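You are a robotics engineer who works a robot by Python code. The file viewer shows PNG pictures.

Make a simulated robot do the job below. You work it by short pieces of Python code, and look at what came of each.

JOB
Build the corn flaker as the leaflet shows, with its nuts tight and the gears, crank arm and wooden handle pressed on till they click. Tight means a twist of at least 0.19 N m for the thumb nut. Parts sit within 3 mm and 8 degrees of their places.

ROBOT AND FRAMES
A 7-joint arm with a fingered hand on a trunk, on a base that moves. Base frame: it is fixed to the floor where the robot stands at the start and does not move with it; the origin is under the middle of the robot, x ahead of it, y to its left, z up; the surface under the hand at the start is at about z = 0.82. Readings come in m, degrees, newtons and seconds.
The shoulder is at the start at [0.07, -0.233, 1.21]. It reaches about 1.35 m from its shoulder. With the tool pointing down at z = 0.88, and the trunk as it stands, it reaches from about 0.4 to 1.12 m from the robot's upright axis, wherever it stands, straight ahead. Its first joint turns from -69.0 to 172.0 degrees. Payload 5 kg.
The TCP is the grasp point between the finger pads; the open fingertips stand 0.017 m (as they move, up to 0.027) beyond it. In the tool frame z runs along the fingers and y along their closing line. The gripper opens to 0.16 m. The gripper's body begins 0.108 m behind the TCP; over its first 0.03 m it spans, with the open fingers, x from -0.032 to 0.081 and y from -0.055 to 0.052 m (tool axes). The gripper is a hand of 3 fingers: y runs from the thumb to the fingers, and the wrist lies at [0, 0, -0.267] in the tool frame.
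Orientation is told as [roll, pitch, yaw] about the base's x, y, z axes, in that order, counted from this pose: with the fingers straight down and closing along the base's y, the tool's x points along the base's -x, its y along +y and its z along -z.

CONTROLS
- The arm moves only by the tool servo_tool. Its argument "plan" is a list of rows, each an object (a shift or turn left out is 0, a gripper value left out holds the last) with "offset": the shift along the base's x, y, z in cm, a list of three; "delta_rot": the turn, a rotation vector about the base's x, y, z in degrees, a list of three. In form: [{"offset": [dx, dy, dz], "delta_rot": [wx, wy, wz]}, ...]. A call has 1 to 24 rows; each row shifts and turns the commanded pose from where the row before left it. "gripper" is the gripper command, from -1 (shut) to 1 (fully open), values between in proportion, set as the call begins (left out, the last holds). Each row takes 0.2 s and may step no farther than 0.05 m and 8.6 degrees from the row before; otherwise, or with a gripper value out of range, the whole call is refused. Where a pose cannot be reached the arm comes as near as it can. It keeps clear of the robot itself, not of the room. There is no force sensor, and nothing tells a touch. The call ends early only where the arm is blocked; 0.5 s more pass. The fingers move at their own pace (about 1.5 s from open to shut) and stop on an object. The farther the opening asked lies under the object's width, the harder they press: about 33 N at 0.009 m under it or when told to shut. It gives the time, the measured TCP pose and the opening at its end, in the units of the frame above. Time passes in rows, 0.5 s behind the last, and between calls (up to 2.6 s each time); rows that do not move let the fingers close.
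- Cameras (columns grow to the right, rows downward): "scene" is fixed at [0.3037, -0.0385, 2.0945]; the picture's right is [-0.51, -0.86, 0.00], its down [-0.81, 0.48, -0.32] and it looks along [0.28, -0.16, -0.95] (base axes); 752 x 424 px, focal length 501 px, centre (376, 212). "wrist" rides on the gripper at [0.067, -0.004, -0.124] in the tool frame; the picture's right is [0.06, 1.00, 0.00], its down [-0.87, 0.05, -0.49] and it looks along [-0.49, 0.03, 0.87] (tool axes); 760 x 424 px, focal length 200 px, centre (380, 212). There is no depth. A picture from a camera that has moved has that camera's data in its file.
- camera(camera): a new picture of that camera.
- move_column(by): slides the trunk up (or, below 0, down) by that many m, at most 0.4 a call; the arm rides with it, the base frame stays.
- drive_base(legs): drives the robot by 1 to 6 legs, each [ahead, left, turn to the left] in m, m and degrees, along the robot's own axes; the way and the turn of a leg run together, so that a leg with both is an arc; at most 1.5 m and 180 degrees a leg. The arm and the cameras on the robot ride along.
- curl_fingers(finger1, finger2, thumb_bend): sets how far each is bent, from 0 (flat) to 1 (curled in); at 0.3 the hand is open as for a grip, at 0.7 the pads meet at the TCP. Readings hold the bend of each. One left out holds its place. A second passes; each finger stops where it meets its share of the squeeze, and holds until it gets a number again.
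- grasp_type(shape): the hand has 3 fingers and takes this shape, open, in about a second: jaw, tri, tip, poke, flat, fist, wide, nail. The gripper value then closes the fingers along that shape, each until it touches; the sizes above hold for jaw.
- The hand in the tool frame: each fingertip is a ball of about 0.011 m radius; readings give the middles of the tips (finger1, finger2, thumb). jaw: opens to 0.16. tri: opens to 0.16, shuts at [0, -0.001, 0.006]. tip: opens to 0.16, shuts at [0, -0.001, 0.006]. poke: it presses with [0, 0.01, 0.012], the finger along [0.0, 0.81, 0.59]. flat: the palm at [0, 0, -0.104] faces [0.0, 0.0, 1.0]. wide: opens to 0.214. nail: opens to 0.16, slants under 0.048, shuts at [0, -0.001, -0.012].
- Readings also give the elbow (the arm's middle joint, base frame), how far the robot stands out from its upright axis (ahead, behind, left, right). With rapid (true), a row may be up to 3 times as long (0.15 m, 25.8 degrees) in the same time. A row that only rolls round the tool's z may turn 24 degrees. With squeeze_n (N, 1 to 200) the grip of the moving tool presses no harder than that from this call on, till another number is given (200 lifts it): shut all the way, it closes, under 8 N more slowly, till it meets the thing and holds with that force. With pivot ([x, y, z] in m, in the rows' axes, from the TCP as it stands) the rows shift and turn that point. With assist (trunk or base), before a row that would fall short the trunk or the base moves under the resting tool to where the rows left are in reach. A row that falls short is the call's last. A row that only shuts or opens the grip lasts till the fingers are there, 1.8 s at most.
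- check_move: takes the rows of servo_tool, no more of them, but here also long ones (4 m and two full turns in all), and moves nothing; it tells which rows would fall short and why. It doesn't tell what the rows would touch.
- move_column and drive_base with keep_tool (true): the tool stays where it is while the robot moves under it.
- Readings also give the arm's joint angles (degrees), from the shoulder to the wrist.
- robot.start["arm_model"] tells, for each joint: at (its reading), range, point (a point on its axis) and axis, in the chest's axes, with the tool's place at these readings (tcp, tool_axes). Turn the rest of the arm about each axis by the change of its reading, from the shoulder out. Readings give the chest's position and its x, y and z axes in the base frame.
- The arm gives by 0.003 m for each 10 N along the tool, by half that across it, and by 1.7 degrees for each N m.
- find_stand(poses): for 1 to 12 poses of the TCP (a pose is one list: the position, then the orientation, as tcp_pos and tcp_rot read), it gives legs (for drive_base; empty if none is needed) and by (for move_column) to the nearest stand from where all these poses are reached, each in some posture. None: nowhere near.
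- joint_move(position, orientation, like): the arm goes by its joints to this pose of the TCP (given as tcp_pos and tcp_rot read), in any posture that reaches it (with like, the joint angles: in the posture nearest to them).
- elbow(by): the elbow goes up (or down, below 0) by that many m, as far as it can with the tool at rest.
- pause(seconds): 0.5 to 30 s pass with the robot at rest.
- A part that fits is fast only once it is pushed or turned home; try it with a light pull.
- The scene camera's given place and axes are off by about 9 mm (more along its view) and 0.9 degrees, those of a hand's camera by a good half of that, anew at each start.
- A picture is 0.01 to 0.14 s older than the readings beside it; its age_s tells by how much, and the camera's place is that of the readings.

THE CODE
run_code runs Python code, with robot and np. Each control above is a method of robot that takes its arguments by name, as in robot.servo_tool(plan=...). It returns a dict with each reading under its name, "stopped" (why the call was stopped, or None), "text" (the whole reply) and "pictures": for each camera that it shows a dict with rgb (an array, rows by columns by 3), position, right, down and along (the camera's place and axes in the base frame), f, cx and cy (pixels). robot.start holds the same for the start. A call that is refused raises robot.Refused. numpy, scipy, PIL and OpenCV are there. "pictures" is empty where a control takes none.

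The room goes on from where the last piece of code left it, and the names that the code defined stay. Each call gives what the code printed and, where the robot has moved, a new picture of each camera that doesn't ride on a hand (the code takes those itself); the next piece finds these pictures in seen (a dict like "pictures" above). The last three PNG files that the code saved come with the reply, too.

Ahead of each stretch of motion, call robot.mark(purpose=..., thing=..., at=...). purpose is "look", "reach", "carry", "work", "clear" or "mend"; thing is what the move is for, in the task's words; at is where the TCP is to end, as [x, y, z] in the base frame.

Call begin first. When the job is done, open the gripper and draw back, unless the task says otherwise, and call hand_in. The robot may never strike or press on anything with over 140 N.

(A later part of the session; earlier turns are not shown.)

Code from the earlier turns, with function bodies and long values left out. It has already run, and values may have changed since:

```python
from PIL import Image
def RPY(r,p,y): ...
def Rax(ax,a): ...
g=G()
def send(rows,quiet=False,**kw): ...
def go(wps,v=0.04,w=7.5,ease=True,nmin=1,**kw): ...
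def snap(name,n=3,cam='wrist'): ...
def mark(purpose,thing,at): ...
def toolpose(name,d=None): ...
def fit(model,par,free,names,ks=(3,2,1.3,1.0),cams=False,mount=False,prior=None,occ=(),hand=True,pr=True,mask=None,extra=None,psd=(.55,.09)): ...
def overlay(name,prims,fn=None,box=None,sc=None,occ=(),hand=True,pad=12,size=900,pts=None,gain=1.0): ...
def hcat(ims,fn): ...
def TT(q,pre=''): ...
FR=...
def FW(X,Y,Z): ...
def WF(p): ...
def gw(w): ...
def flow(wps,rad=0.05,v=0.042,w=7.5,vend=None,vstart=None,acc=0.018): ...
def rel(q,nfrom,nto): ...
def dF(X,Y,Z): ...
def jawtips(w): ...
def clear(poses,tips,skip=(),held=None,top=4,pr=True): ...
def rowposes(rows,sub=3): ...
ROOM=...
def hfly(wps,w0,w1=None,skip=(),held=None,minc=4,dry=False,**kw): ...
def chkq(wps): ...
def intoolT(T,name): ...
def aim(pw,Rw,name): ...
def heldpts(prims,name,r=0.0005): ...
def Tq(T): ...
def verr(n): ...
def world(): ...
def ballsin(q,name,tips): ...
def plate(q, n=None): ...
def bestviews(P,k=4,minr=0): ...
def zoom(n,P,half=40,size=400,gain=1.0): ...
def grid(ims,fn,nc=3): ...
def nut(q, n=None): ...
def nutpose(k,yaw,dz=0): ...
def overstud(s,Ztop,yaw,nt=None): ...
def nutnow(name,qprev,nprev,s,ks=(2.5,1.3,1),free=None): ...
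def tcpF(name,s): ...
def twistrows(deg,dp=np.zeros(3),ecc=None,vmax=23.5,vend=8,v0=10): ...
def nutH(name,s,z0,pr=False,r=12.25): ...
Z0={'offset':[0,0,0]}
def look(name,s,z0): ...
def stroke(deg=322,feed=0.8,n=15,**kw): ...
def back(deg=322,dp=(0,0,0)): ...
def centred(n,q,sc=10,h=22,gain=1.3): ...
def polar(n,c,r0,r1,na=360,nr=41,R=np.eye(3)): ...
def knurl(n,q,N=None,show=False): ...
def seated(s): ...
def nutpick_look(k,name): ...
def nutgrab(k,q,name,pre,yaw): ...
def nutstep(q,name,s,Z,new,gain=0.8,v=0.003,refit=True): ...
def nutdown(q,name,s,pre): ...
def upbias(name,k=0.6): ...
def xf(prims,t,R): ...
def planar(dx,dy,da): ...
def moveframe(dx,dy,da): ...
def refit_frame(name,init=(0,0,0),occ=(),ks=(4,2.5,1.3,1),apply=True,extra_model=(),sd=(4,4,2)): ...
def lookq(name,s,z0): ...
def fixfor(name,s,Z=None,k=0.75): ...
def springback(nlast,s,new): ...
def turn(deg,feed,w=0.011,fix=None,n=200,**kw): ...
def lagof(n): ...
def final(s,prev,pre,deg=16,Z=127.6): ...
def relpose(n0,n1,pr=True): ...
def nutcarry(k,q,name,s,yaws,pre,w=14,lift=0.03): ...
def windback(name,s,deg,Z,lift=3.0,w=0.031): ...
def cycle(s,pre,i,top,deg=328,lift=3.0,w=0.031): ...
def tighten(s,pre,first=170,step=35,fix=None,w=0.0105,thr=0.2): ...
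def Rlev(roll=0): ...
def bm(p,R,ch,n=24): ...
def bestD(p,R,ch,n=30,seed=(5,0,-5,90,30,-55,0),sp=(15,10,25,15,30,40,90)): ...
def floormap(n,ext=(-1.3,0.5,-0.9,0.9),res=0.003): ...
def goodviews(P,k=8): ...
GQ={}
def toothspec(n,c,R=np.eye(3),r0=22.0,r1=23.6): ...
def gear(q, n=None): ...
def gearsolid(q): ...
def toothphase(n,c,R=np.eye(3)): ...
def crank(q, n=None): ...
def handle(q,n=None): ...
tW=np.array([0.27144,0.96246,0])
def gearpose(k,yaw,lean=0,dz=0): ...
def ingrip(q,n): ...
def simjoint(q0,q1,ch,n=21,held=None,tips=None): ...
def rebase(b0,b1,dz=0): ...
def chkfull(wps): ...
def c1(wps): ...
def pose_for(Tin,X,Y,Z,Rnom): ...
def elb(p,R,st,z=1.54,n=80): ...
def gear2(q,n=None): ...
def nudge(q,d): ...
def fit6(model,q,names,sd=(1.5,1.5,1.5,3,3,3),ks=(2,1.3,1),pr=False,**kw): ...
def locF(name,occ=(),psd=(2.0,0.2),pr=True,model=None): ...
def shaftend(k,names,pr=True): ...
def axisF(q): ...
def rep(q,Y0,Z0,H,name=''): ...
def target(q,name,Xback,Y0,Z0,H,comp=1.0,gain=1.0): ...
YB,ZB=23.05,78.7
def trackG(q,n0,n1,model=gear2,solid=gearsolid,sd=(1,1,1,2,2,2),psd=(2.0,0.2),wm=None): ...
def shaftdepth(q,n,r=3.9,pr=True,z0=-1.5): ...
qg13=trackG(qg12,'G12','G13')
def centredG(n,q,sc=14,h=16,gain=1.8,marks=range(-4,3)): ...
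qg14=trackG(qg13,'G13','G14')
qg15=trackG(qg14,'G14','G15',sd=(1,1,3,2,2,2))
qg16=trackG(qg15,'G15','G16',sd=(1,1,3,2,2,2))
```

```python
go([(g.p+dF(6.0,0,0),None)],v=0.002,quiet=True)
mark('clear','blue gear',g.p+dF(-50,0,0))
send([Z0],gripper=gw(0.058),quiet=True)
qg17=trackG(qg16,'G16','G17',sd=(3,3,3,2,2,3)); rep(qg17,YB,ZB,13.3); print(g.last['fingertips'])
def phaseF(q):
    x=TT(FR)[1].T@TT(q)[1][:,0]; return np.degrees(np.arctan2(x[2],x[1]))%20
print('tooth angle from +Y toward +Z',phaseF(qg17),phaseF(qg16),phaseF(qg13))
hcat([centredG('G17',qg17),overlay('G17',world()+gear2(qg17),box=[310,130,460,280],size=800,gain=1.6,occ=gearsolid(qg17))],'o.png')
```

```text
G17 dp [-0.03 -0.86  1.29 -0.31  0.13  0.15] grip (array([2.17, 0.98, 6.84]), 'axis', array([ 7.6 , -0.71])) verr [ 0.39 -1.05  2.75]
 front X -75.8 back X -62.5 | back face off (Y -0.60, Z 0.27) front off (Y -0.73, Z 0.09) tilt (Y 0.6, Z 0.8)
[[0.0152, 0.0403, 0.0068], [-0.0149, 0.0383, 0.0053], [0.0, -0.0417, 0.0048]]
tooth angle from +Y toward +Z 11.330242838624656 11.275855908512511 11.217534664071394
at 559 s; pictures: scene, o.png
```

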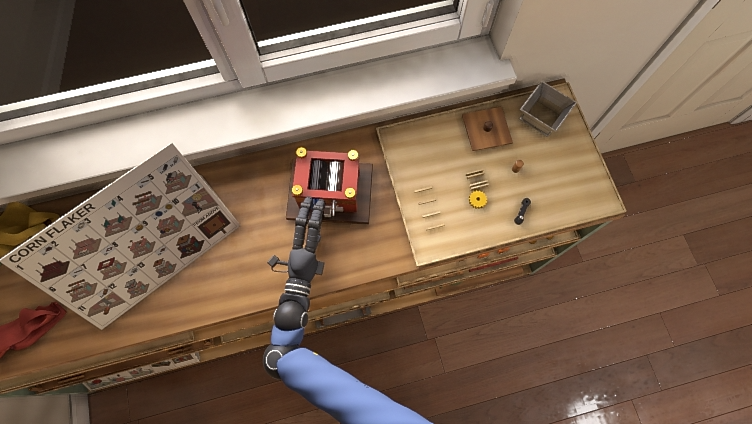

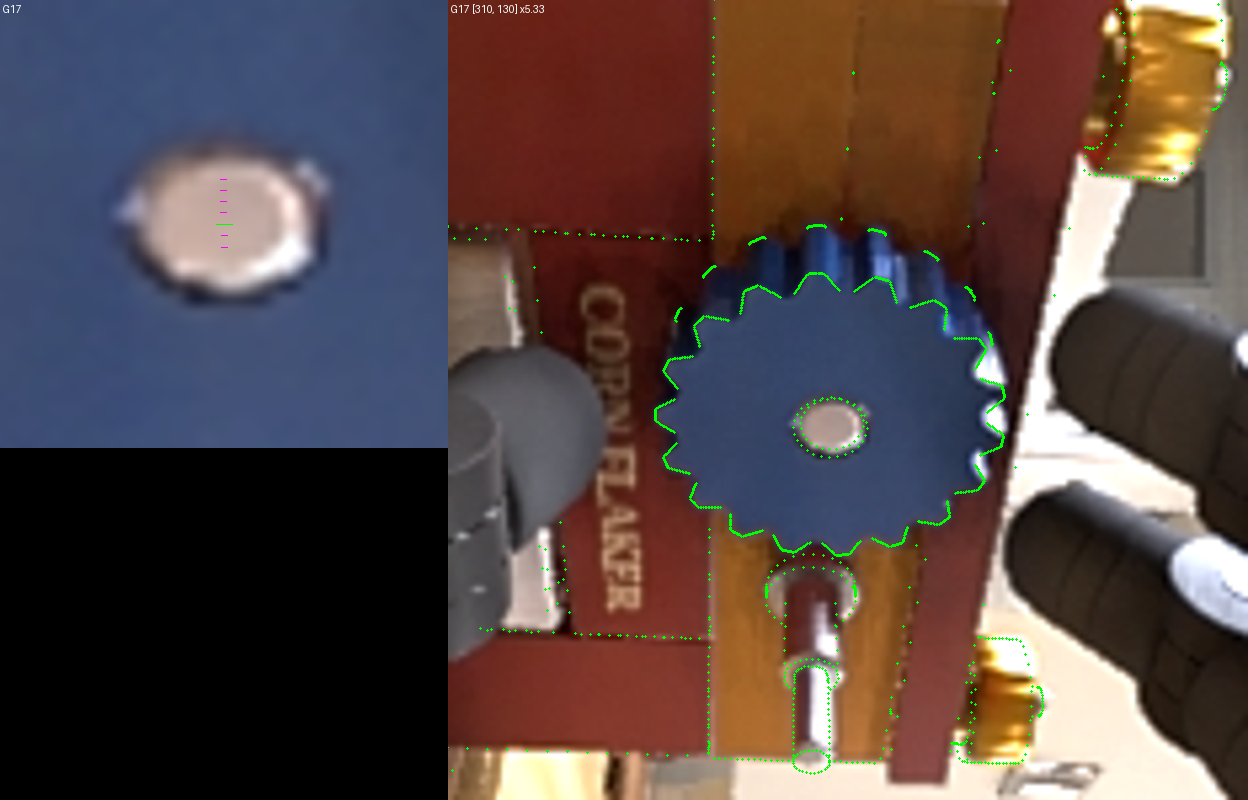

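```python
QB=dict(qg17); T_=TT(QB); QB.update(Tq((FW(-75.9,23.05,78.8),T_[1])))
ROOM['GB']=gearsolid(QB); g.placed.append('GB')
def phase_after(yaw,roll=90):
    Rin=RPY(0,0,yaw).T@TT(GQ['yellow'])[1]; x=TT(FR)[1].T@Rlev(roll)@Rin[:,0]; return np.degrees(np.arctan2(x[2],x[1]))%20
print([(y,round(phase_after(y),1)) for y in range(-34,-10,2)],phase_after(-22,92))
yY=min(np.arange(-33,-12,0.5),key=lambda y:abs((phase_after(y)-18.7+10)%20-10)); print(yY)
pg,Rg=gearpose('yellow',yY)
clear([gearpose('yellow',yY,0,dz) for dz in (0,0.01,0.03)],jawtips(0.064),skip=('yellow','trayfloor','table'))
mark('reach','yellow gear',pg)
back_=g.p+dF(-48,0,3)
wps=[(back_,g.R),(FW(-150,-60,110),Rlev(80)),(np.array([0.575,-0.40,0.925]),RPY(0,-40,-27)),(pg+[0,0,0.042],RPY(0,-4,yY)),(pg+[0,0,0.017],Rg)]
rows=flow(wps,rad=[0.015,0.05,0.05,0.012,0],w=8.2,v=0.04,vend=0.007); print(len(rows))
clear(rowposes(rows),jawtips(0.064),skip=()); print(chkq(wps))
```

```text
[(-34, np.float64(9.0)), (-32, np.float64(11.0)), (-30, np.float64(13.0)), (-28, np.float64(15.0)), (-26, np.float64(17.0)), (-24, np.float64(19.0)), (-22, np.float64(1.0)), (-20, np.float64(3.0)), (-18, np.float64(5.0)), (-16, np.float64(7.0)), (-14, np.float64(9.0)), (-12, np.float64(11.0))] 18.990224885165247
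-24.5
clear: [(np.float64(19.4), 'stands', np.int64(0), [-15, 42, 6]), (np.float64(57.7), 'crank', np.int64(0), [0, -55, -28]), (np.float64(75.7), 'handle', np.int64(0), [0, -62, -44]), (np.float64(107.0), 'rim', np.int64(0), [15, 42, 6])]
25
clear: [(np.float64(6.5), 'drawer', np.int64(0), [0, -45, 5]), (np.float64(6.8), 'GB', np.int64(0), [15, 42, 6]), (np.float64(6.8), 'table', np.int64(0), [0, -68, -59]), (np.float64(11.7), 'plate', np.int64(0), [15, 42, 6])]
every row is in reach
at 559 s; pictures: scene
```

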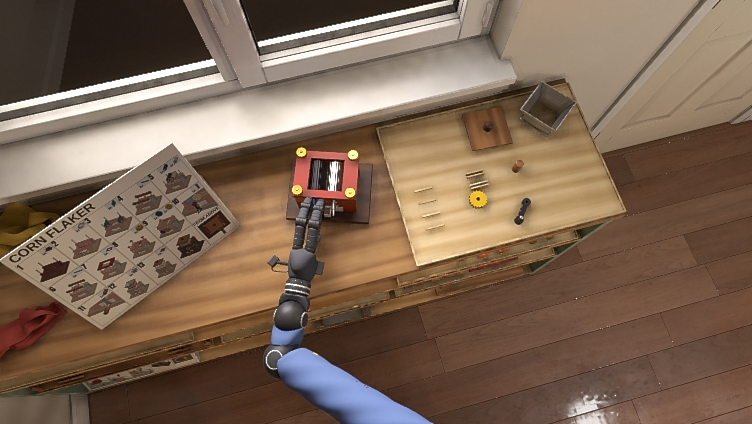

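```python
hfly(wps,0.058,rad=[0.015,0.05,0.05,0.012,0],w=8.5,v=0.044,vend=0.007)
snap('Y1'); qy=fit(gear2,GQ['yellow'],dict(x=3,y=3,z=1,yaw=1),['Y1'],ks=(4,2.5,1.3,1)); print(ingrip(qy,'Y1'),verr('Y1'),GQ['yellow']['x'],GQ['yellow']['y'],GQ['yellow']['z'])
print(g.last['chest position'],g.last['elbow'])
overlay('Y1',gear2(qy),'o.png',pad=80,size=800,gain=1.0)
```

```text
clear: [(np.float64(4.8), 'GB', np.int64(0), [15, 39, 6]), (np.float64(8.0), 'drawer', np.int64(0), [0, -41, 5]), (np.float64(8.0), 'table', np.int64(0), [0, -67, -58]), (np.float64(11.1), 'plate', np.int64(0), [15, 39, 6])]
t 564.7 stop None tcp [0.5547, -0.5005, 0.8646] [-0.3, 0.2, -25.0] w 0.0581 | err mm [ 0.4 -0.8  1.1] deg [-0.19  0.31 -0.5 ] | q [32.6, 1.9, 36.2, 69.8, -66.9, -109.1, -42.8]
x=554.21(0.18) y=-499.86(0.09) z=844.13(0.40) yaw=17.07(0.19)
Y1:n1181/0.23
(array([ 1.22,  0.09, 21.19]), 'axis', array([-0.19,  0.31])) (array([1.33, 0.03, 1.82]), array([-0.2 ,  0.3 , -0.46])) 554.4743959520798 -499.20403081429896 842.9882982402056
[-0.1669, 0.1067, 1.5421] [0.1647, -0.2323, 1.0824]
at 565 s; pictures: scene, o.png
```

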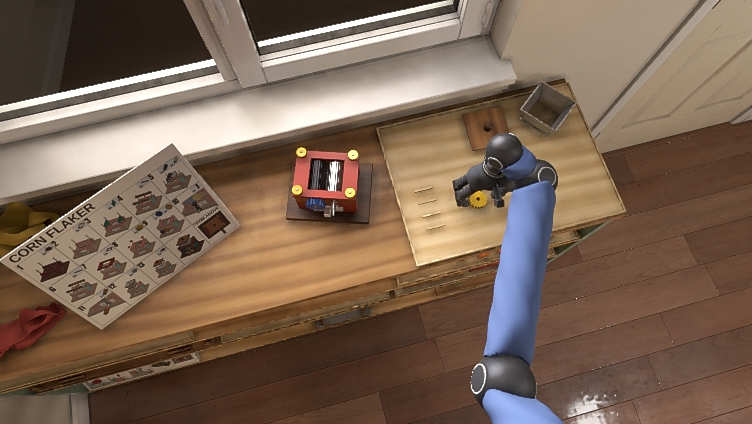

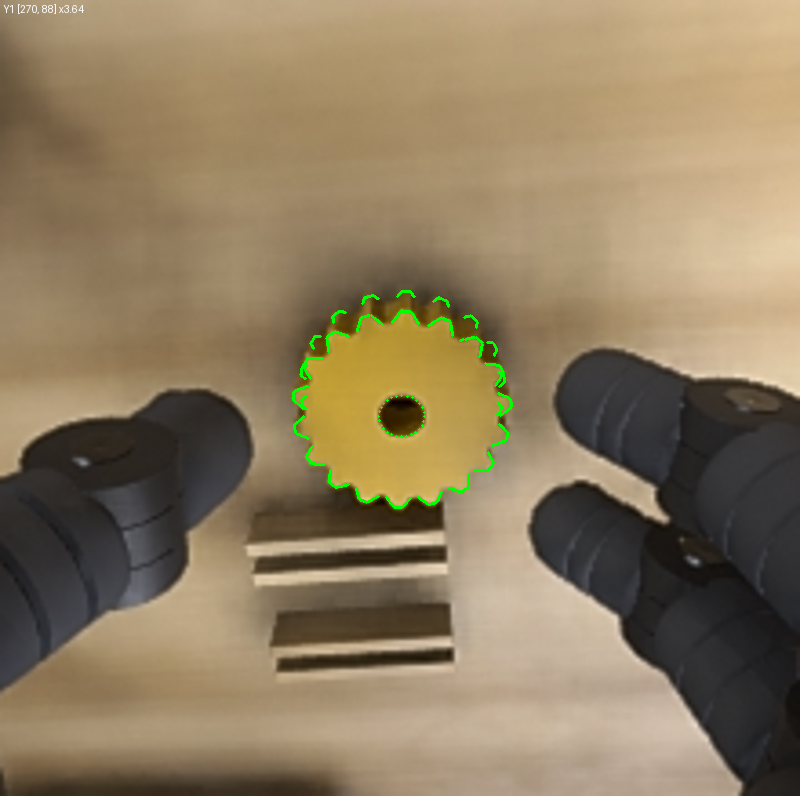

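```python
t,R=toolpose('Y1'); Rw=RPY(0,0,yY); pt=TT(qy)[0].copy(); pt[2]=0.8434; pt=pt-Rw@np.array([0,0.0006,0.0041])
pc,Rc=aim(pt,Rw,'Y1'); print(c1([(pc,Rc)]))
go([(pc,Rc)],v=0.005)
snap('Y2'); qy2=fit(gear2,qy,dict(x=3,y=3,z=1,yaw=1),['Y2'],ks=(3,2,1.3,1)); print(ingrip(qy2,'Y2'),verr('Y2'),ballsin(qy2,'Y2',g.pics['Y2']['tips']),toolpose('Y2')[0])
```

```text
every row is in reach
t 566.0 stop None tcp [0.5538, -0.5005, 0.8474] [0.2, 0.3, -24.5] w 0.0582 | err mm [ 1.  -0.8  1.7] deg [ 0.11  0.5  -0.46] | q [31.8, 3.3, 34.7, 68.0, -67.0, -106.3, -42.2]
x=554.51(0.16) y=-499.18(0.07) z=843.19(0.29) yaw=16.92(0.15)
Y2:n1165/0.18
(array([0.37, 1.38, 3.75]), 'axis', array([-0.3 , -0.25])) (array([1.72, 0.04, 1.24]), array([ 0.15,  0.47, -0.39])) [[14.6, 39.0, -2.8], [36.3, 18.3, -1.8], [-28.2, -32.6, -1.2]] [ 0.55428837 -0.50061149  0.84692795]
at 566 s; pictures: scene
```

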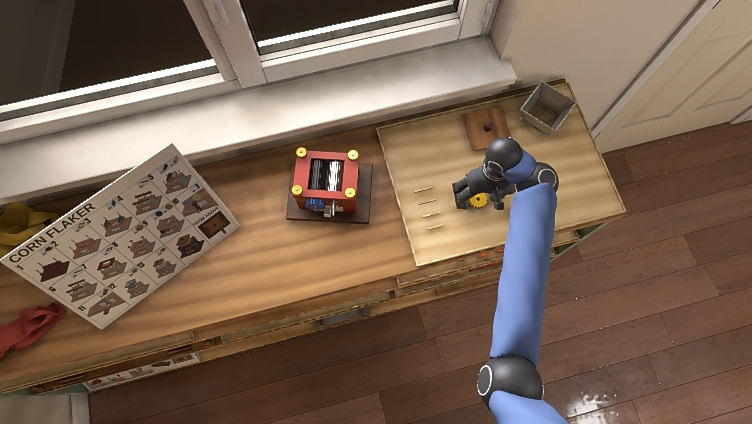

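```python
r=send([Z0,Z0,Z0],gripper=-1.0,squeeze_n=14); print(r['fingertips'])
snap('Y3'); qy3=fit6(gear2,qy2,['Y3']); print(ingrip(qy3,'Y3'),ballsin(qy3,'Y3',g.pics['Y3']['tips']))
assert r['grip_width']<0.0425
mark('carry','yellow gear',FW(-80,-23,79)); del ROOM['yellow']
go([(g.p+np.array([0,0,0.008]),None),(g.p+np.array([0,0.002,0.026]),Rax(tW,-4)@g.R)],v=0.008)
snap('Y4'); qy4=fit6(gear2,rel(qy3,'Y3','Y4'),['Y4']); print(ingrip(qy4,'Y4'),ballsin(qy4,'Y4',g.pics['Y4']['tips']))
overlay('Y4',gear2(qy4),'o.png',pad=40,size=700)
```

```text
t 567.5 stop None tcp [0.5516, -0.5006, 0.8461] [0.1, 0.2, -24.5] w 0.0382 | err mm [-1.2 -0.9  0.4] deg [-0.02  0.45 -0.46] | q [31.7, 3.4, 34.4, 68.0, -67.0, -106.1, -42.0]
[[0.0148, 0.0288, 0.0068], [-0.0149, 0.0293, 0.0062], [-0.0003, -0.028, 0.0044]]
(array([-0.07,  1.76,  3.05]), 'axis', array([-0.28, -1.18])) [[7.1, 30.1, -3.1], [29.5, 10.5, -2.6], [-19.8, -22.2, -2.0]]
t 568.7 stop None tcp [0.5531, -0.4976, 0.8712] [0.7, -3.9, -24.6] w 0.0371 | err mm [ 0.3  0.1 -0.5] deg [-0.06  0.31 -0.55] | q [30.3, 1.2, 35.9, 74.6, -65.6, -105.9, -45.1]
(array([-0.32,  1.73,  3.53]), 'axis', array([ 0.32, -1.06])) [[7.0, 30.3, -2.9], [29.3, 10.7, -2.1], [-19.9, -22.0, -1.4]]
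at 569 s; pictures: scene, o.png
```

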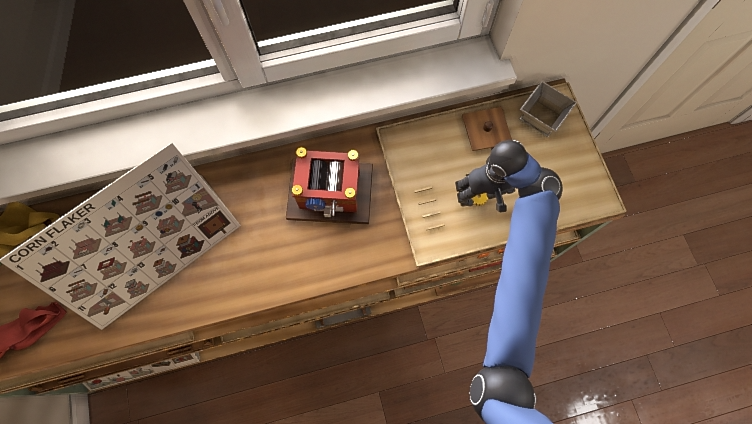

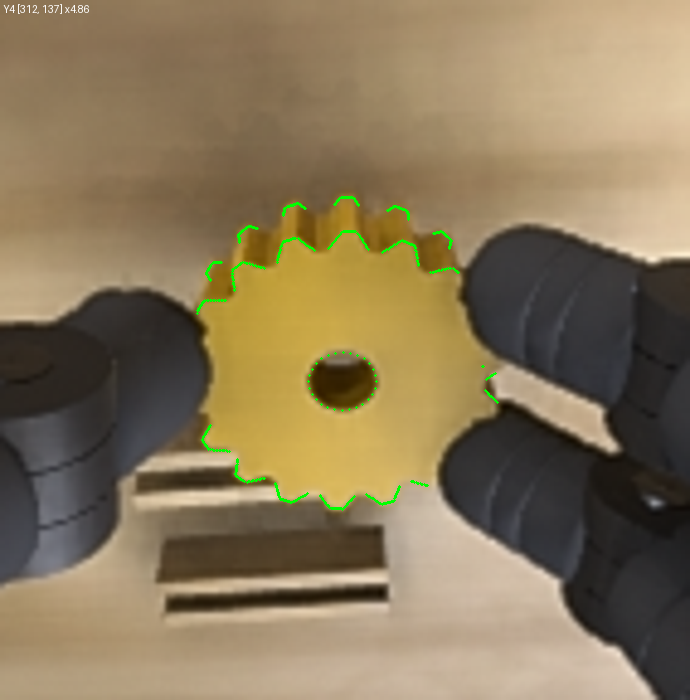

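```python
Tg=intoolT(TT(qy4),'Y4'); HELD=heldpts(gearsolid(qy4),'Y4')
pp,Rp=pose_for(Tg,-108-13.3,-23.1,79,Rlev(90)); bias=dF(1.5,-1.0,2.3)
wps=[(np.array([0.57,-0.42,0.925]),RPY(0,-40,-27)),(FW(-165,-75,100),Rlev(82)),(pp-bias+dF(-22,0,1),Rp),(pp-bias,Rp)]
hfly(wps,0.037,held=HELD,rad=[0.05,0.05,0.012,0],w=8.4,v=0.04,vend=0.005)
g.dp['Y4']=np.zeros(6)
snap('Y5'); qy5=rel(qy4,'Y4','Y5'); locF('Y5',gearsolid(qy5)); qy5=fit6(gear2,rel(qy4,'Y4','Y5'),['Y5']); print(ingrip(qy5,'Y5'))
YS,ZS=-23.05,79.0
rep(qy5,YS,ZS,13.3); print(phaseF(qy5))
overlay('Y5',world()+gear2(qy5)+gear(QB),'o.png',box=[250,20,480,290],size=1200,gain=1.4,occ=gearsolid(qy5))
```

```text
clear: [(np.float64(14.1), 'table', np.int64(65), [0, -61, -56]), (np.float64(21.2), 'stands', np.int64(0), [-23, 8, 17]), (np.float64(22.0), 'RS', np.int64(65), [-9, 24, 17]), (np.float64(24.4), 'trayfloor', np.int64(0), [24, 0, 17])]
t 573.7 stop None tcp [0.6616, -0.1212, 0.9166] [90.7, 0.5, -124.3] w 0.0366 | err mm [ 0.4 -0.7 -0.1] deg [0.61 0.01 0.08] | q [7.9, -6.0, -32.4, 75.3, 56.4, 4.2, 4.2]
d=0.00(1.00)
Y5:n568/0.37
   Y5 [ 0.52  0.3   1.82 -0.2   0.06 -0.59]
(array([-0.42,  1.54,  3.44]), 'axis', array([ 1.39, -0.08]))
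 front X -122.3 back X -109.0 | back face off (Y 1.78, Z 0.36) front off (Y 1.66, Z 0.19) tilt (Y 0.5, Z 0.7)
18.2268297525967
at 574 s; pictures: scene, o.png
```

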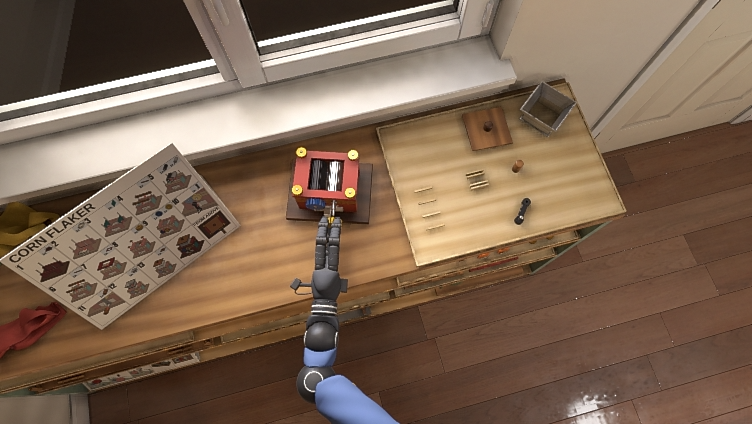

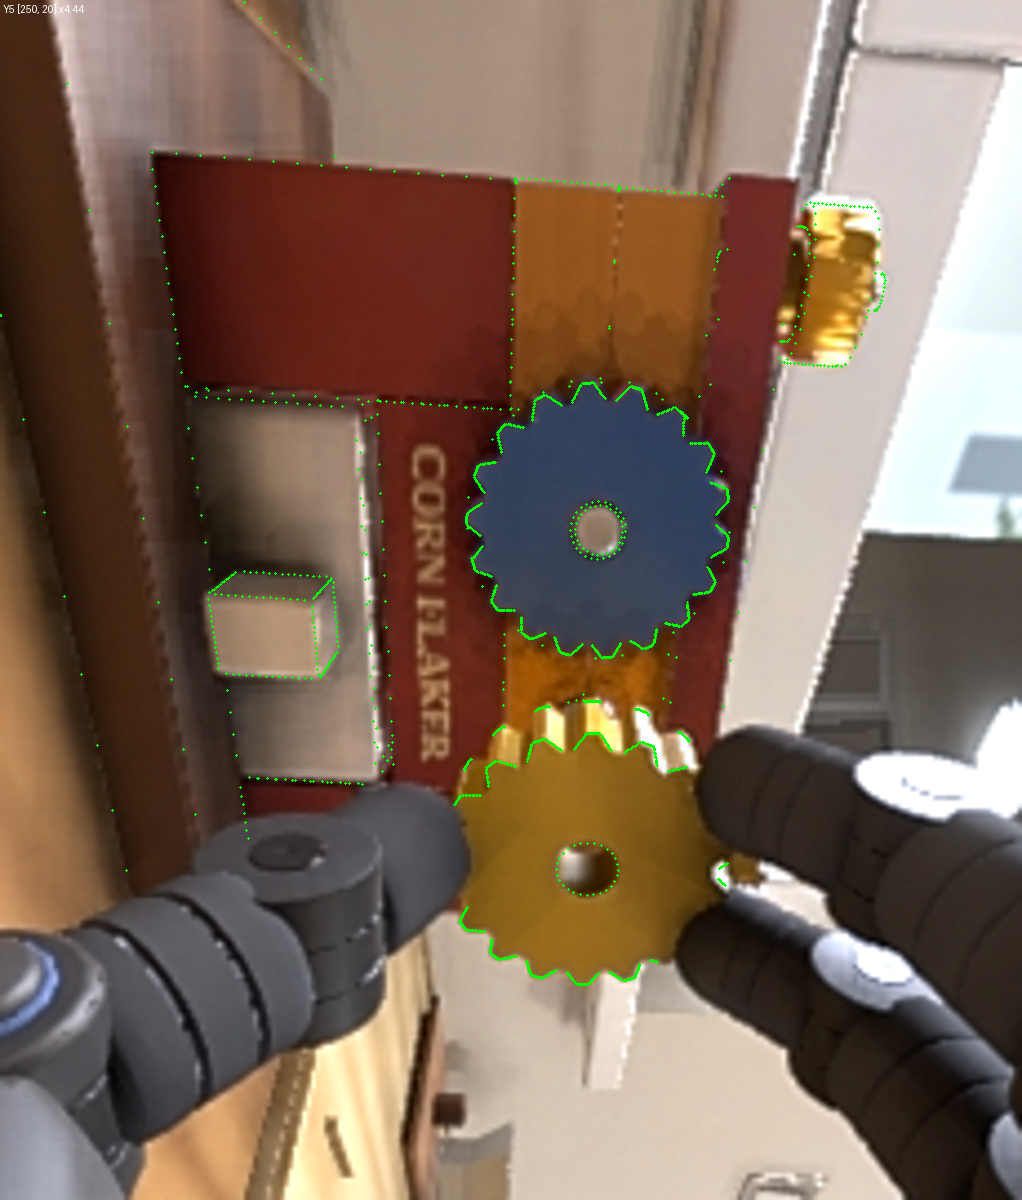

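```python
WM=world()+gear(QB)[1:]
p1_,R1_=target(qy5,'Y5',-101,YS,ZS,13.3,comp=0.7,gain=0.8); p2_,R2_=target(qy5,'Y5',-84,YS,ZS,13.3,comp=0.7,gain=0.8)
go([(p1_,R1_),(p2_,R2_)],v=0.005,quiet=True)
qy6=trackG(qy5,'Y5','Y6',wm=WM); rep(qy6,YS,ZS,13.3); print(phaseF(qy6))
overlay('Y6',WM+gear2(qy6),'o.png',box=[300,90,460,280],size=1000,gain=1.4,occ=gearsolid(qy6))
```

```text
Y6 dp [ 0.47 -0.64  1.06 -0.44 -0.21 -0.  ] grip (array([-0.3 ,  1.42,  3.25]), 'axis', array([ 0.95, -0.13])) verr [ 1.06 -0.35  2.02]
 front X -97.0 back X -83.7 | back face off (Y -0.69, Z -0.67) front off (Y -0.73, Z -0.76) tilt (Y 0.2, Z 0.4)
18.27741071341569
at 575 s; pictures: scene, o.png
```

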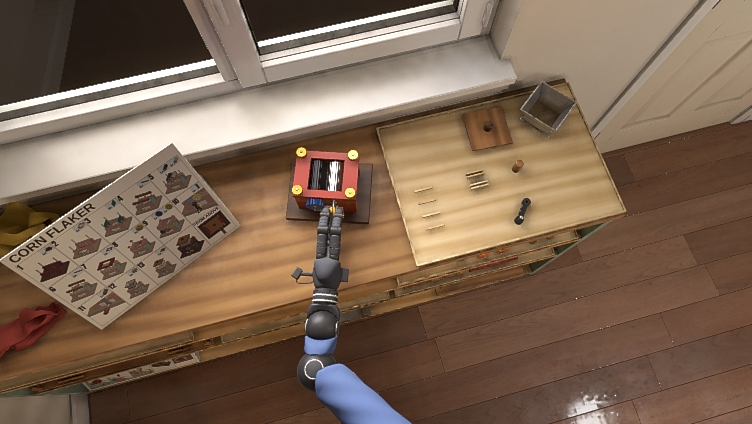

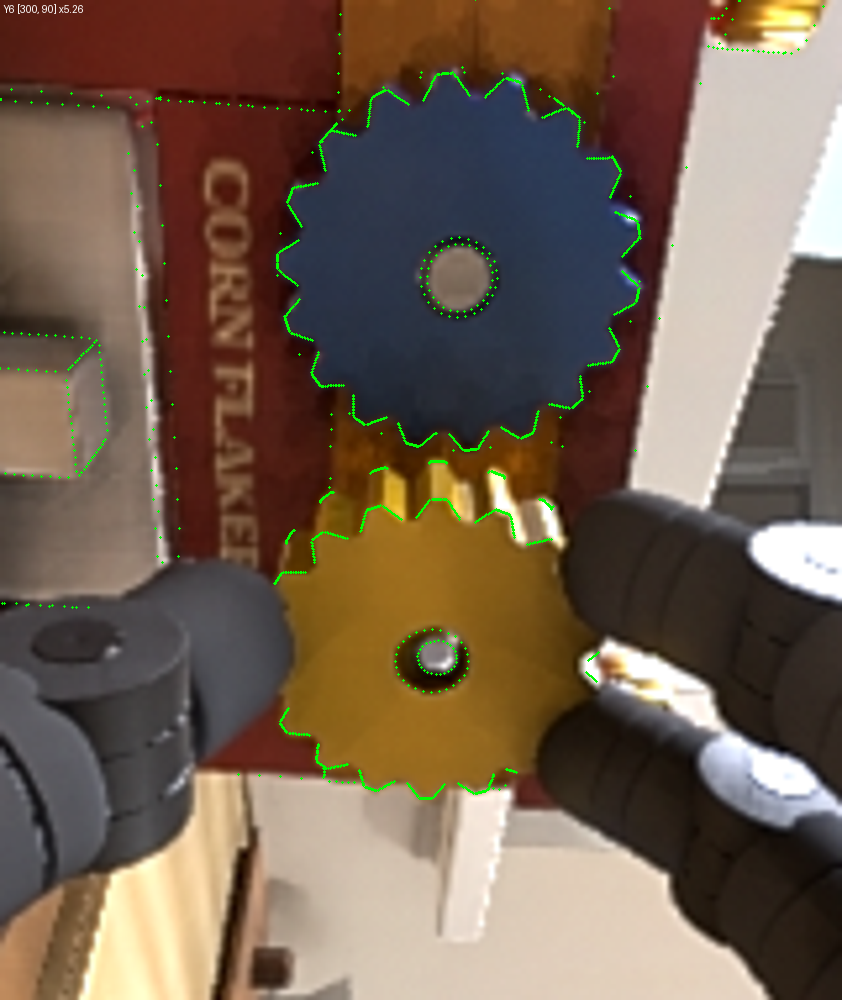

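```python
go([(g.p+dF(0.8,0.55,0.55),None),(g.p+dF(11,0.55,0.55),None)],v=0.002,quiet=True)
qy7=trackG(qy6,'Y6','Y7',wm=WM); rep(qy7,YS,ZS,13.3); print(phaseF(qy7))
overlay('Y7',WM+gear2(qy7),'o.png',box=[300,90,460,280],size=900,gain=1.4,occ=gearsolid(qy7))
```

```text
Y7 dp [-0.01 -1.04  1.91 -0.38 -0.21 -0.07] grip (array([-0.19,  1.39,  3.03]), 'axis', array([ 0.45, -0.02])) verr [ 0.77 -0.36  2.4 ]
 front X -86.5 back X -73.2 | back face off (Y -0.17, Z 0.22) front off (Y -0.09, Z 0.13) tilt (Y -0.4, Z 0.4)
18.39129878127153
at 577 s; pictures: scene, o.png
```

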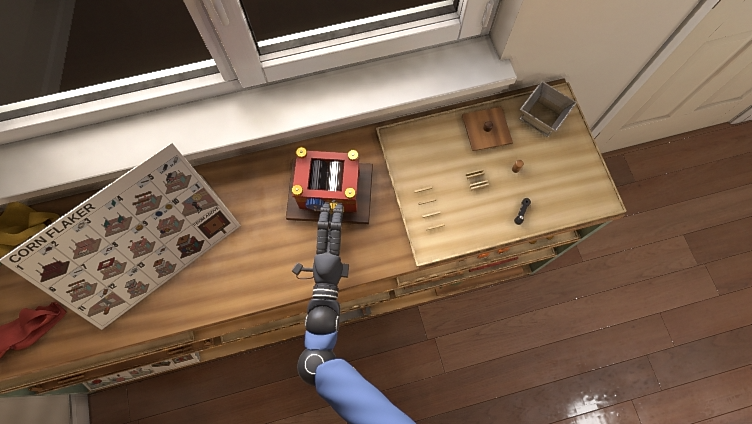

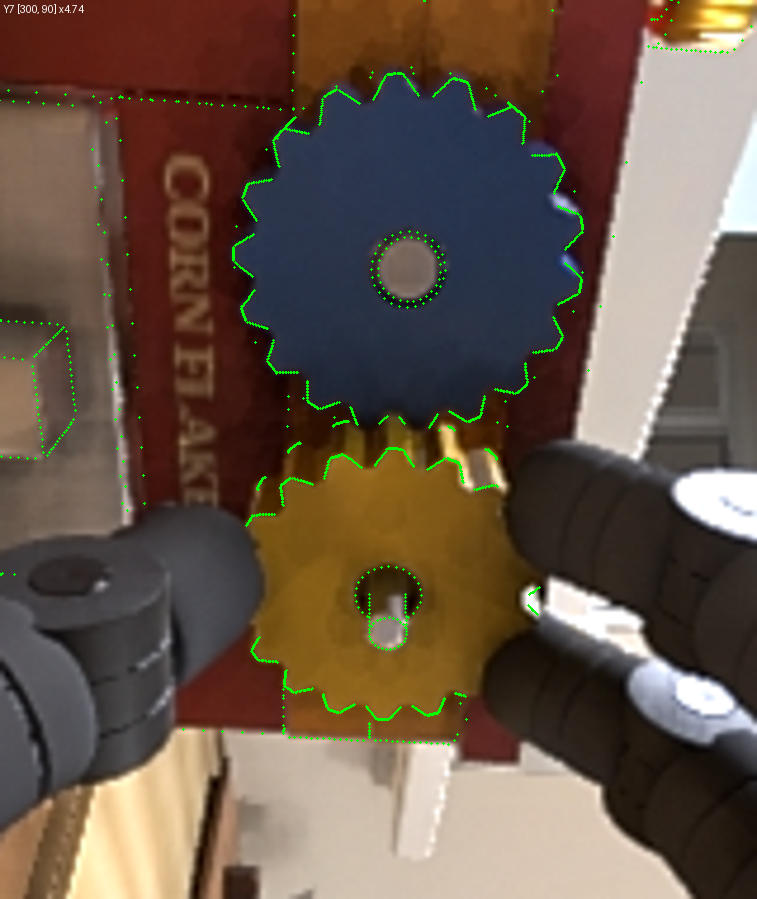

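```python
import inspect
print(g.placed, list(ROOM.keys()))
rep(qy7,YS,ZS,13.3); print(verr('Y7')); print(g.last['text'])
```

```text
['LB', 'LF', 'RS', 'RB', 'UF', 'UB', 'plate', 'nFR', 'nFL', 'nBR', 'nBL', 'GB'] ['table', 'trayfloor', 'rim', 'sill', 'wall', 'frame', 'drawer', 'handle', 'lid', 'hopper', 'crank', 'leaflet', 'pL', 'pR', 'LB', 'LF', 'RS', 'RB', 'stands', 'UF', 'UB', 'plate', 'nFR', 'nFL', 'nBR', 'nBL', 'GB']
 front X -86.5 back X -73.2 | back face off (Y -0.17, Z 0.22) front off (Y -0.09, Z 0.13) tilt (Y -0.4, Z 0.4)
(array([ 0.77, -0.36,  2.4 ]), array([ 0.41, -0.11, -0.13]))
clock: 576.8
tcp_pos: [0.6906, -0.1407, 0.9168]
tcp_rot: [90.0, 0.6, -124.8]
grip_width: 0.0366
shape: jaw
bend: [0.61, 0.61, 0.61]
fingertips: [[0.0156, 0.0278, 0.0055], [-0.0143, 0.0274, 0.0061], [-0.0003, -0.028, 0.0044]]
joint angles: [10.6, -6.1, -30.4, 72.6, 54.9, 3.1, 4.9]
elbow: [-0.0037, -0.0782, 1.0003]
joints allow a turn about the tool's z of: [0.0, -190.0]
trunk travel left (down, up): [-0.932, 0.008]
robot x, y, heading: [-0.1718, 0.1116, -10.8]
stands out: [0.926, 0.28, 0.28, 0.312]
chest position: [-0.1693, 0.1098, 1.5409]
chest axes: [[0.9818, -0.1898, -0.0031], [0.1898, 0.9818, 0.0014], [0.0027, -0.002, 1.0]]
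at 577 s; pictures: none, as the robot has not moved
```

```python
overlay('Y7',WM+gear2(qy7),'a.png',box=[200,0,600,424],size=1000)
Image.fromarray(np.clip(g.pics['Y7']['rgb'],0,255).astype(np.uint8)).resize((1520,848),Image.BICUBIC).save('b.png')
print(list(g.pics.keys()))
print(rep(QB,-YS,ZS,13.3))
import os; print(os.listdir('.')[:80])
```

```text
['W0', 'S0', 'W1', 'A', 'S1', 'L1', 'L2', 'L3', 'F1', 'F2', 'D1', 'D2', 'D3', 'D4', 'D5', 'D6', 'D7', 'S2', 'P1', 'P2', 'P3', 'P4', 'P5', 'P6', 'P7', 'P8', 'Q1', 'Q2', 'Q3', 'Q4', 'Q7', 'B1', 'B2', 'B3', 'B4', 'B5', 'B6', 'B7', 'S3', 'B8', 'C1', 'C2', 'C3', 'C3b', 'C4', 'C5', 'C6', 'C7', 'R1', 'R2', 'R3', 'R4', 'R5', 'R6', 'K1', 'K2', 'K3', 'K3b', 'K3c', 'K4', 'K5', 'K6', 'K7', 'T1', 'U1', 'U2', 'U3', 'U4', 'U5', 'U5b', 'U6', 'U7', 'U8', 'S4', 'U8b', 'U9', 'U10', 'U11', 'U12', 'U13', 'U14', 'U15', 'U16', 'U17', 'V1', 'V2', 'V3', 'V4', 'V5', 'V6', 'V7', 'V8', 'V9', 'V10', 'V10b', 'V11', 'V12', 'V13', 'T2', 'T3', 'T4', 'T5', 'T6', 'T7', 'T8', 'T9', 'T10', 'T11', 'N1', 'N2', 'N3', 'N4', 'N5', 'N6', 'N7', 'N8', 'N9', 'N10', 'N11', 'N12', 'N13', 'N14', 'N15', 'N16', 'N17', 'N18', 'N19', 'N20', 'N21', 'N22', 'N23', 'N24', 'N25', 'N26', 'N27', 'N27b', 'N28', 'N29', 'N30', 'N31', 'N32', 'N33', 'N34_0', 'N34_1', 'N35', 'M1', 'M2', 'M3', 'M4', 'M5', 'M6', 'M7', 'M8', 'M9', 'Ma2', 'Mb2', 'Ma3', 'Mb3', 'Mc3', 'Ma4', 'Mb4', 'Mt0', 'Mt1', 'Mt2', 'Mt3', 'Mu', 'O1', 'O2', 'O3', 'O4', 'O5', 'O6', 'O7', 'Oa1', 'Ob1', 'Oa2', 'Ob2', 'Oa3', 'Ob3', 'Oa4', 'Ob4', 'Ot0', 'Ot1', 'Ot2', 'Ot3', 'Ot4', 'Ou', 'Ou2', 'Of', 'Og', 'Oh', 'Oi', 'Oj', 'Ok', 'Q5', 'Q6', 'Qa1', 'Qb1', 'Qa2', 'Qb2', 'Qa3', 'Qb3', 'Qa4', 'Qb4', 'Qt0', 'Qt1', 'Qt2', 'Qt3', 'Qt4', 'Qt5', 'Qu', 'Qu2', 'G1', 'G2', 'G3', 'G4', 'G5', 'G6', 'G7', 'G8', 'G9', 'G10', 'G11', 'G12', 'G13',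 'G14', 'G15', 'G16', 'G17', 'Y1', 'Y2', 'Y3', 'Y4', 'Y5', 'Y6', 'Y7']
 front X -75.9 back X -62.6 | back face off (Y 0.13, Z -0.01) front off (Y 0.00, Z -0.20) tilt (Y 0.6, Z 0.8)
(array([-62.60194539,  23.17819241,  78.98791002]), array([0.99985373, 0.00963853, 0.01412857]))
['now.json', '.link', '.new', 'a.png', '.mark', 'c.png', '.shown', 'printed.txt', 'o2.png', 'pics', 'o.png', 'b.png']
at 577 s; pictures: a.png, b.png
```

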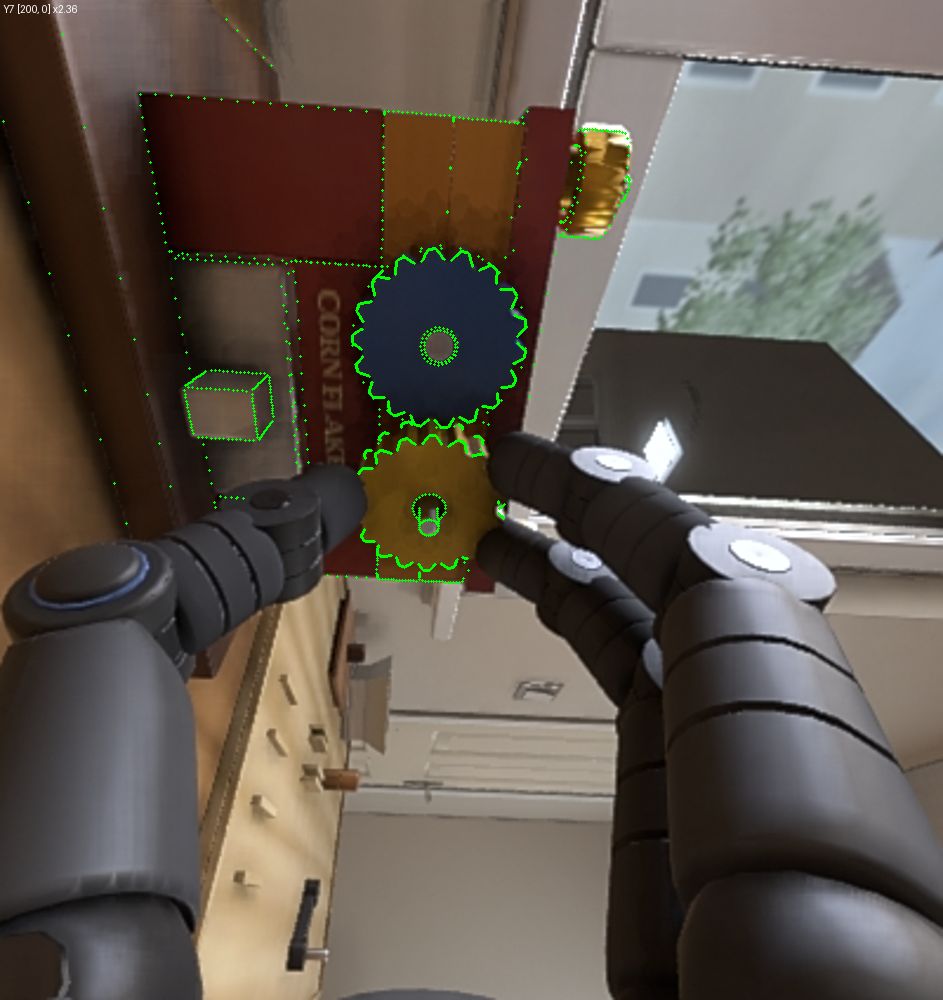

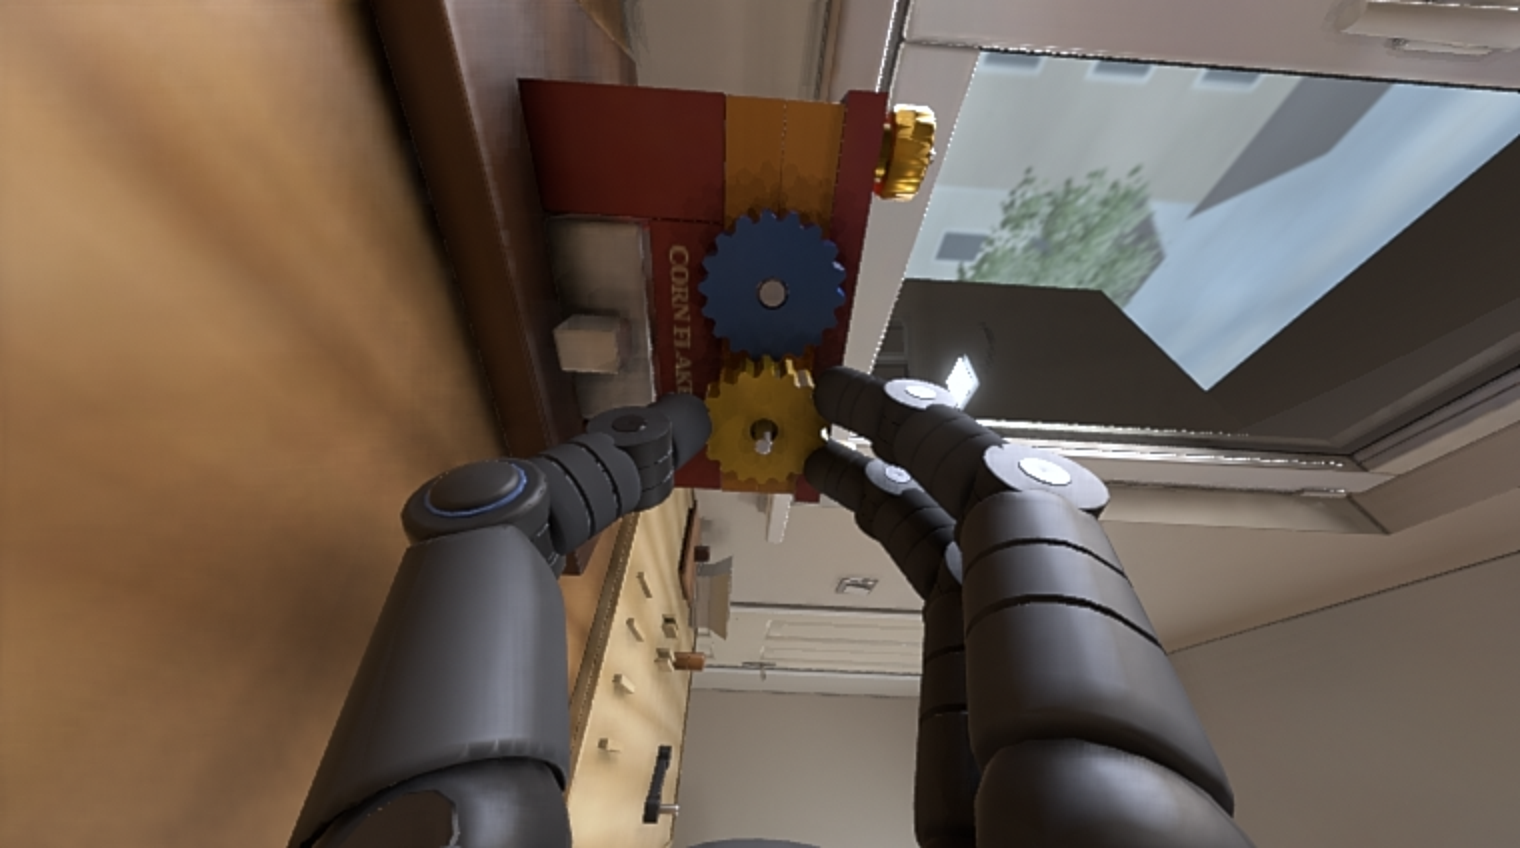

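```python
pe=g.p+dF(13.5,0,0)
mark('work','yellow gear',pe)
go([(pe,g.R)],v=0.004,quiet=True)
qy8=trackG(qy7,'Y7','Y8',wm=WM); rep(qy8,YS,ZS,13.3); print(g.last['fingertips'])
overlay('Y8',WM+gear2(qy8),'a.png',box=[280,60,480,290],size=1000)
```

```text
Y8 dp [-0.4   0.1   1.69 -0.35 -0.18  0.01] grip (array([-1.48,  1.75,  2.23]), 'axis', array([ 1.01, -0.42])) verr [-1.7   0.52  1.98]
 front X -76.3 back X -63.0 | back face off (Y -0.39, Z 0.03) front off (Y -0.48, Z 0.05) tilt (Y 0.4, Z -0.1)
[[0.0147, 0.0237, 0.0047], [-0.0152, 0.0259, 0.0052], [0.0003, -0.0254, 0.0035]]
at 578 s; pictures: scene, a.png
```

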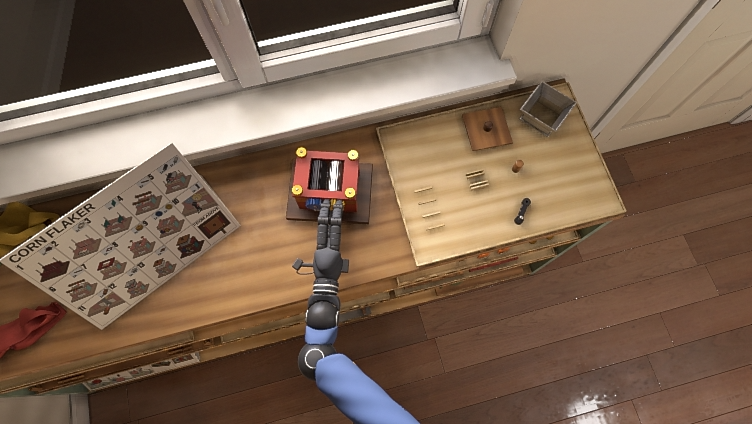

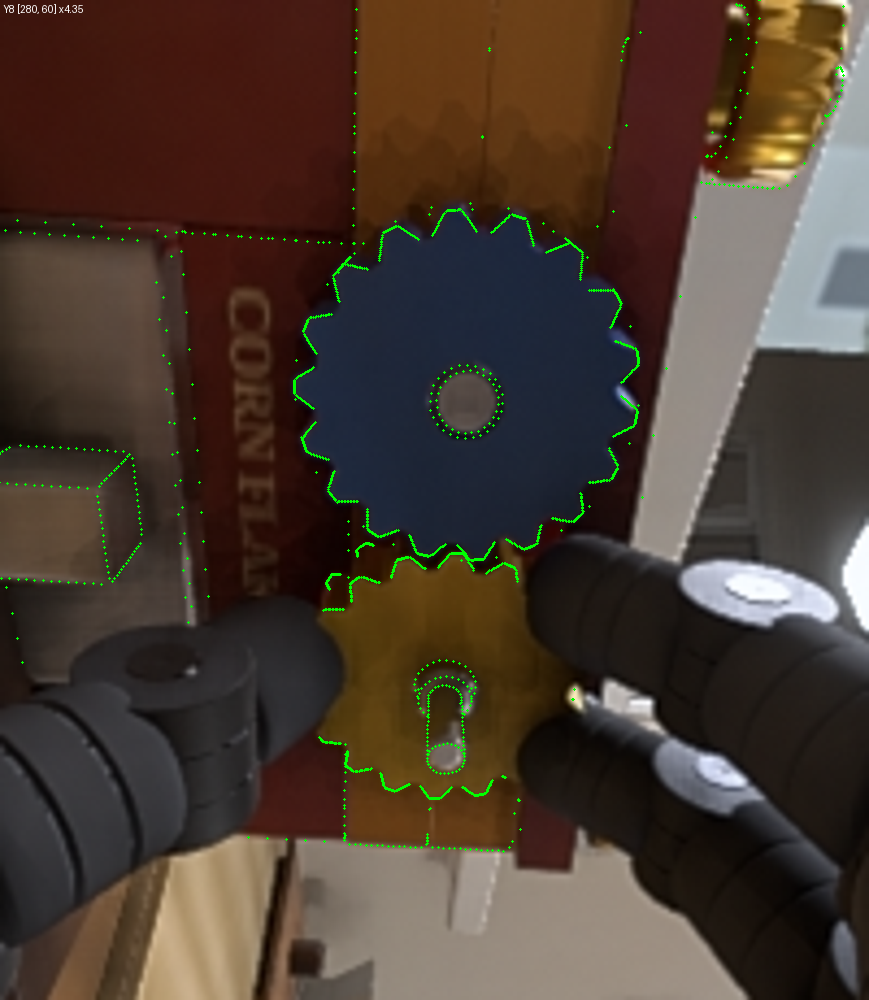

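```python
print(ingrip(qy7,'Y7'),ingrip(qy8,'Y8'))
print(g.dp['Y7'],g.dp['Y8'])
for n in ['G12','G13','G14','G15','G16','G17','Y4','Y5','Y6','Y7','Y8']:
    print(n,(g.pics[n]['tips']*1000).round(1).tolist(),verr(n)[0], WF(toolpose(n)[0]).round(1))
a=zoom('Y8',[340,180,430,260]) if False else None
im=Image.fromarray(np.clip(g.pics['Y8']['rgb']*1.8,0,255).astype(np.uint8)).crop([330,160,440,260]).resize((1100,1000),Image.BICUBIC); im.save('a.png')
```

```text
(array([-0.19,  1.39,  3.03]), 'axis', array([ 0.45, -0.02])) (array([-1.48,  1.75,  2.23]), 'axis', array([ 1.01, -0.42]))
[-0.01308597 -1.04421588  1.91400146 -0.3823281  -0.21159873 -0.06609062] [-0.40370609  0.09750799  1.68732418 -0.35461303 -0.18039999  0.01129726]
G12 [[15.1, 27.5, 5.7], [-14.8, 25.9, 5.0], [0.1, -29.6, 4.1]] [ 1.2  -0.51  2.6 ] [-83.3  21.5  77.5]
G13 [[15.1, 27.5, 5.7], [-14.8, 25.9, 5.0], [0.1, -29.6, 4.1]] [ 0.56 -0.8   2.42] [-80.9  21.   77.3]
G14 [[14.6, 25.9, 5.4], [-14.8, 21.3, 4.1], [-0.2, -24.5, 2.6]] [-3.49 -1.09  1.5 ] [-80.   20.7  76.4]
G15 [[15.0, 26.6, 7.1], [-14.8, 21.3, 4.1], [-0.2, -24.5, 2.6]] [ 1.7  -1.8   2.16] [-84.8  20.   77. ]
G16 [[15.6, 24.8, 6.2], [-15.2, 20.1, 5.2], [-0.2, -24.5, 2.6]] [ 3.69 -1.37  2.31] [-85.6  20.7  77.2]
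G17 [[15.2, 40.3, 6.8], [-14.9, 38.3, 5.3], [0.0, -41.7, 4.8]] [ 0.39 -1.05  2.75] [-82.9  21.   77.6]
Y4 [[14.8, 28.8, 6.8], [-14.9, 29.3, 6.2], [-0.3, -28.0, 4.4]] [0.43 0.44 0.51] [  -4.4 -394.5   30.4]
Y5 [[15.6, 27.8, 5.5], [-14.3, 27.4, 6.1], [-0.3, -28.0, 4.4]] [0.57 0.86 2.7 ] [-125.7  -20.9   77.6]
Y6 [[15.6, 27.8, 5.5], [-14.3, 27.4, 6.1], [-0.3, -28.0, 4.4]] [ 1.06 -0.35  2.02] [-100.2  -23.4   76.8]
Y7 [[15.6, 27.8, 5.5], [-14.3, 27.4, 6.1], [-0.3, -28.0, 4.4]] [ 0.77 -0.36  2.4 ] [-89.5 -22.9  77.7]
Y8 [[14.7, 23.7, 4.7], [-15.2, 25.9, 5.2], [0.3, -25.4, 3.5]] [-1.7   0.52  1.98] [-78.5 -22.   77.3]
at 578 s; pictures: a.png
```

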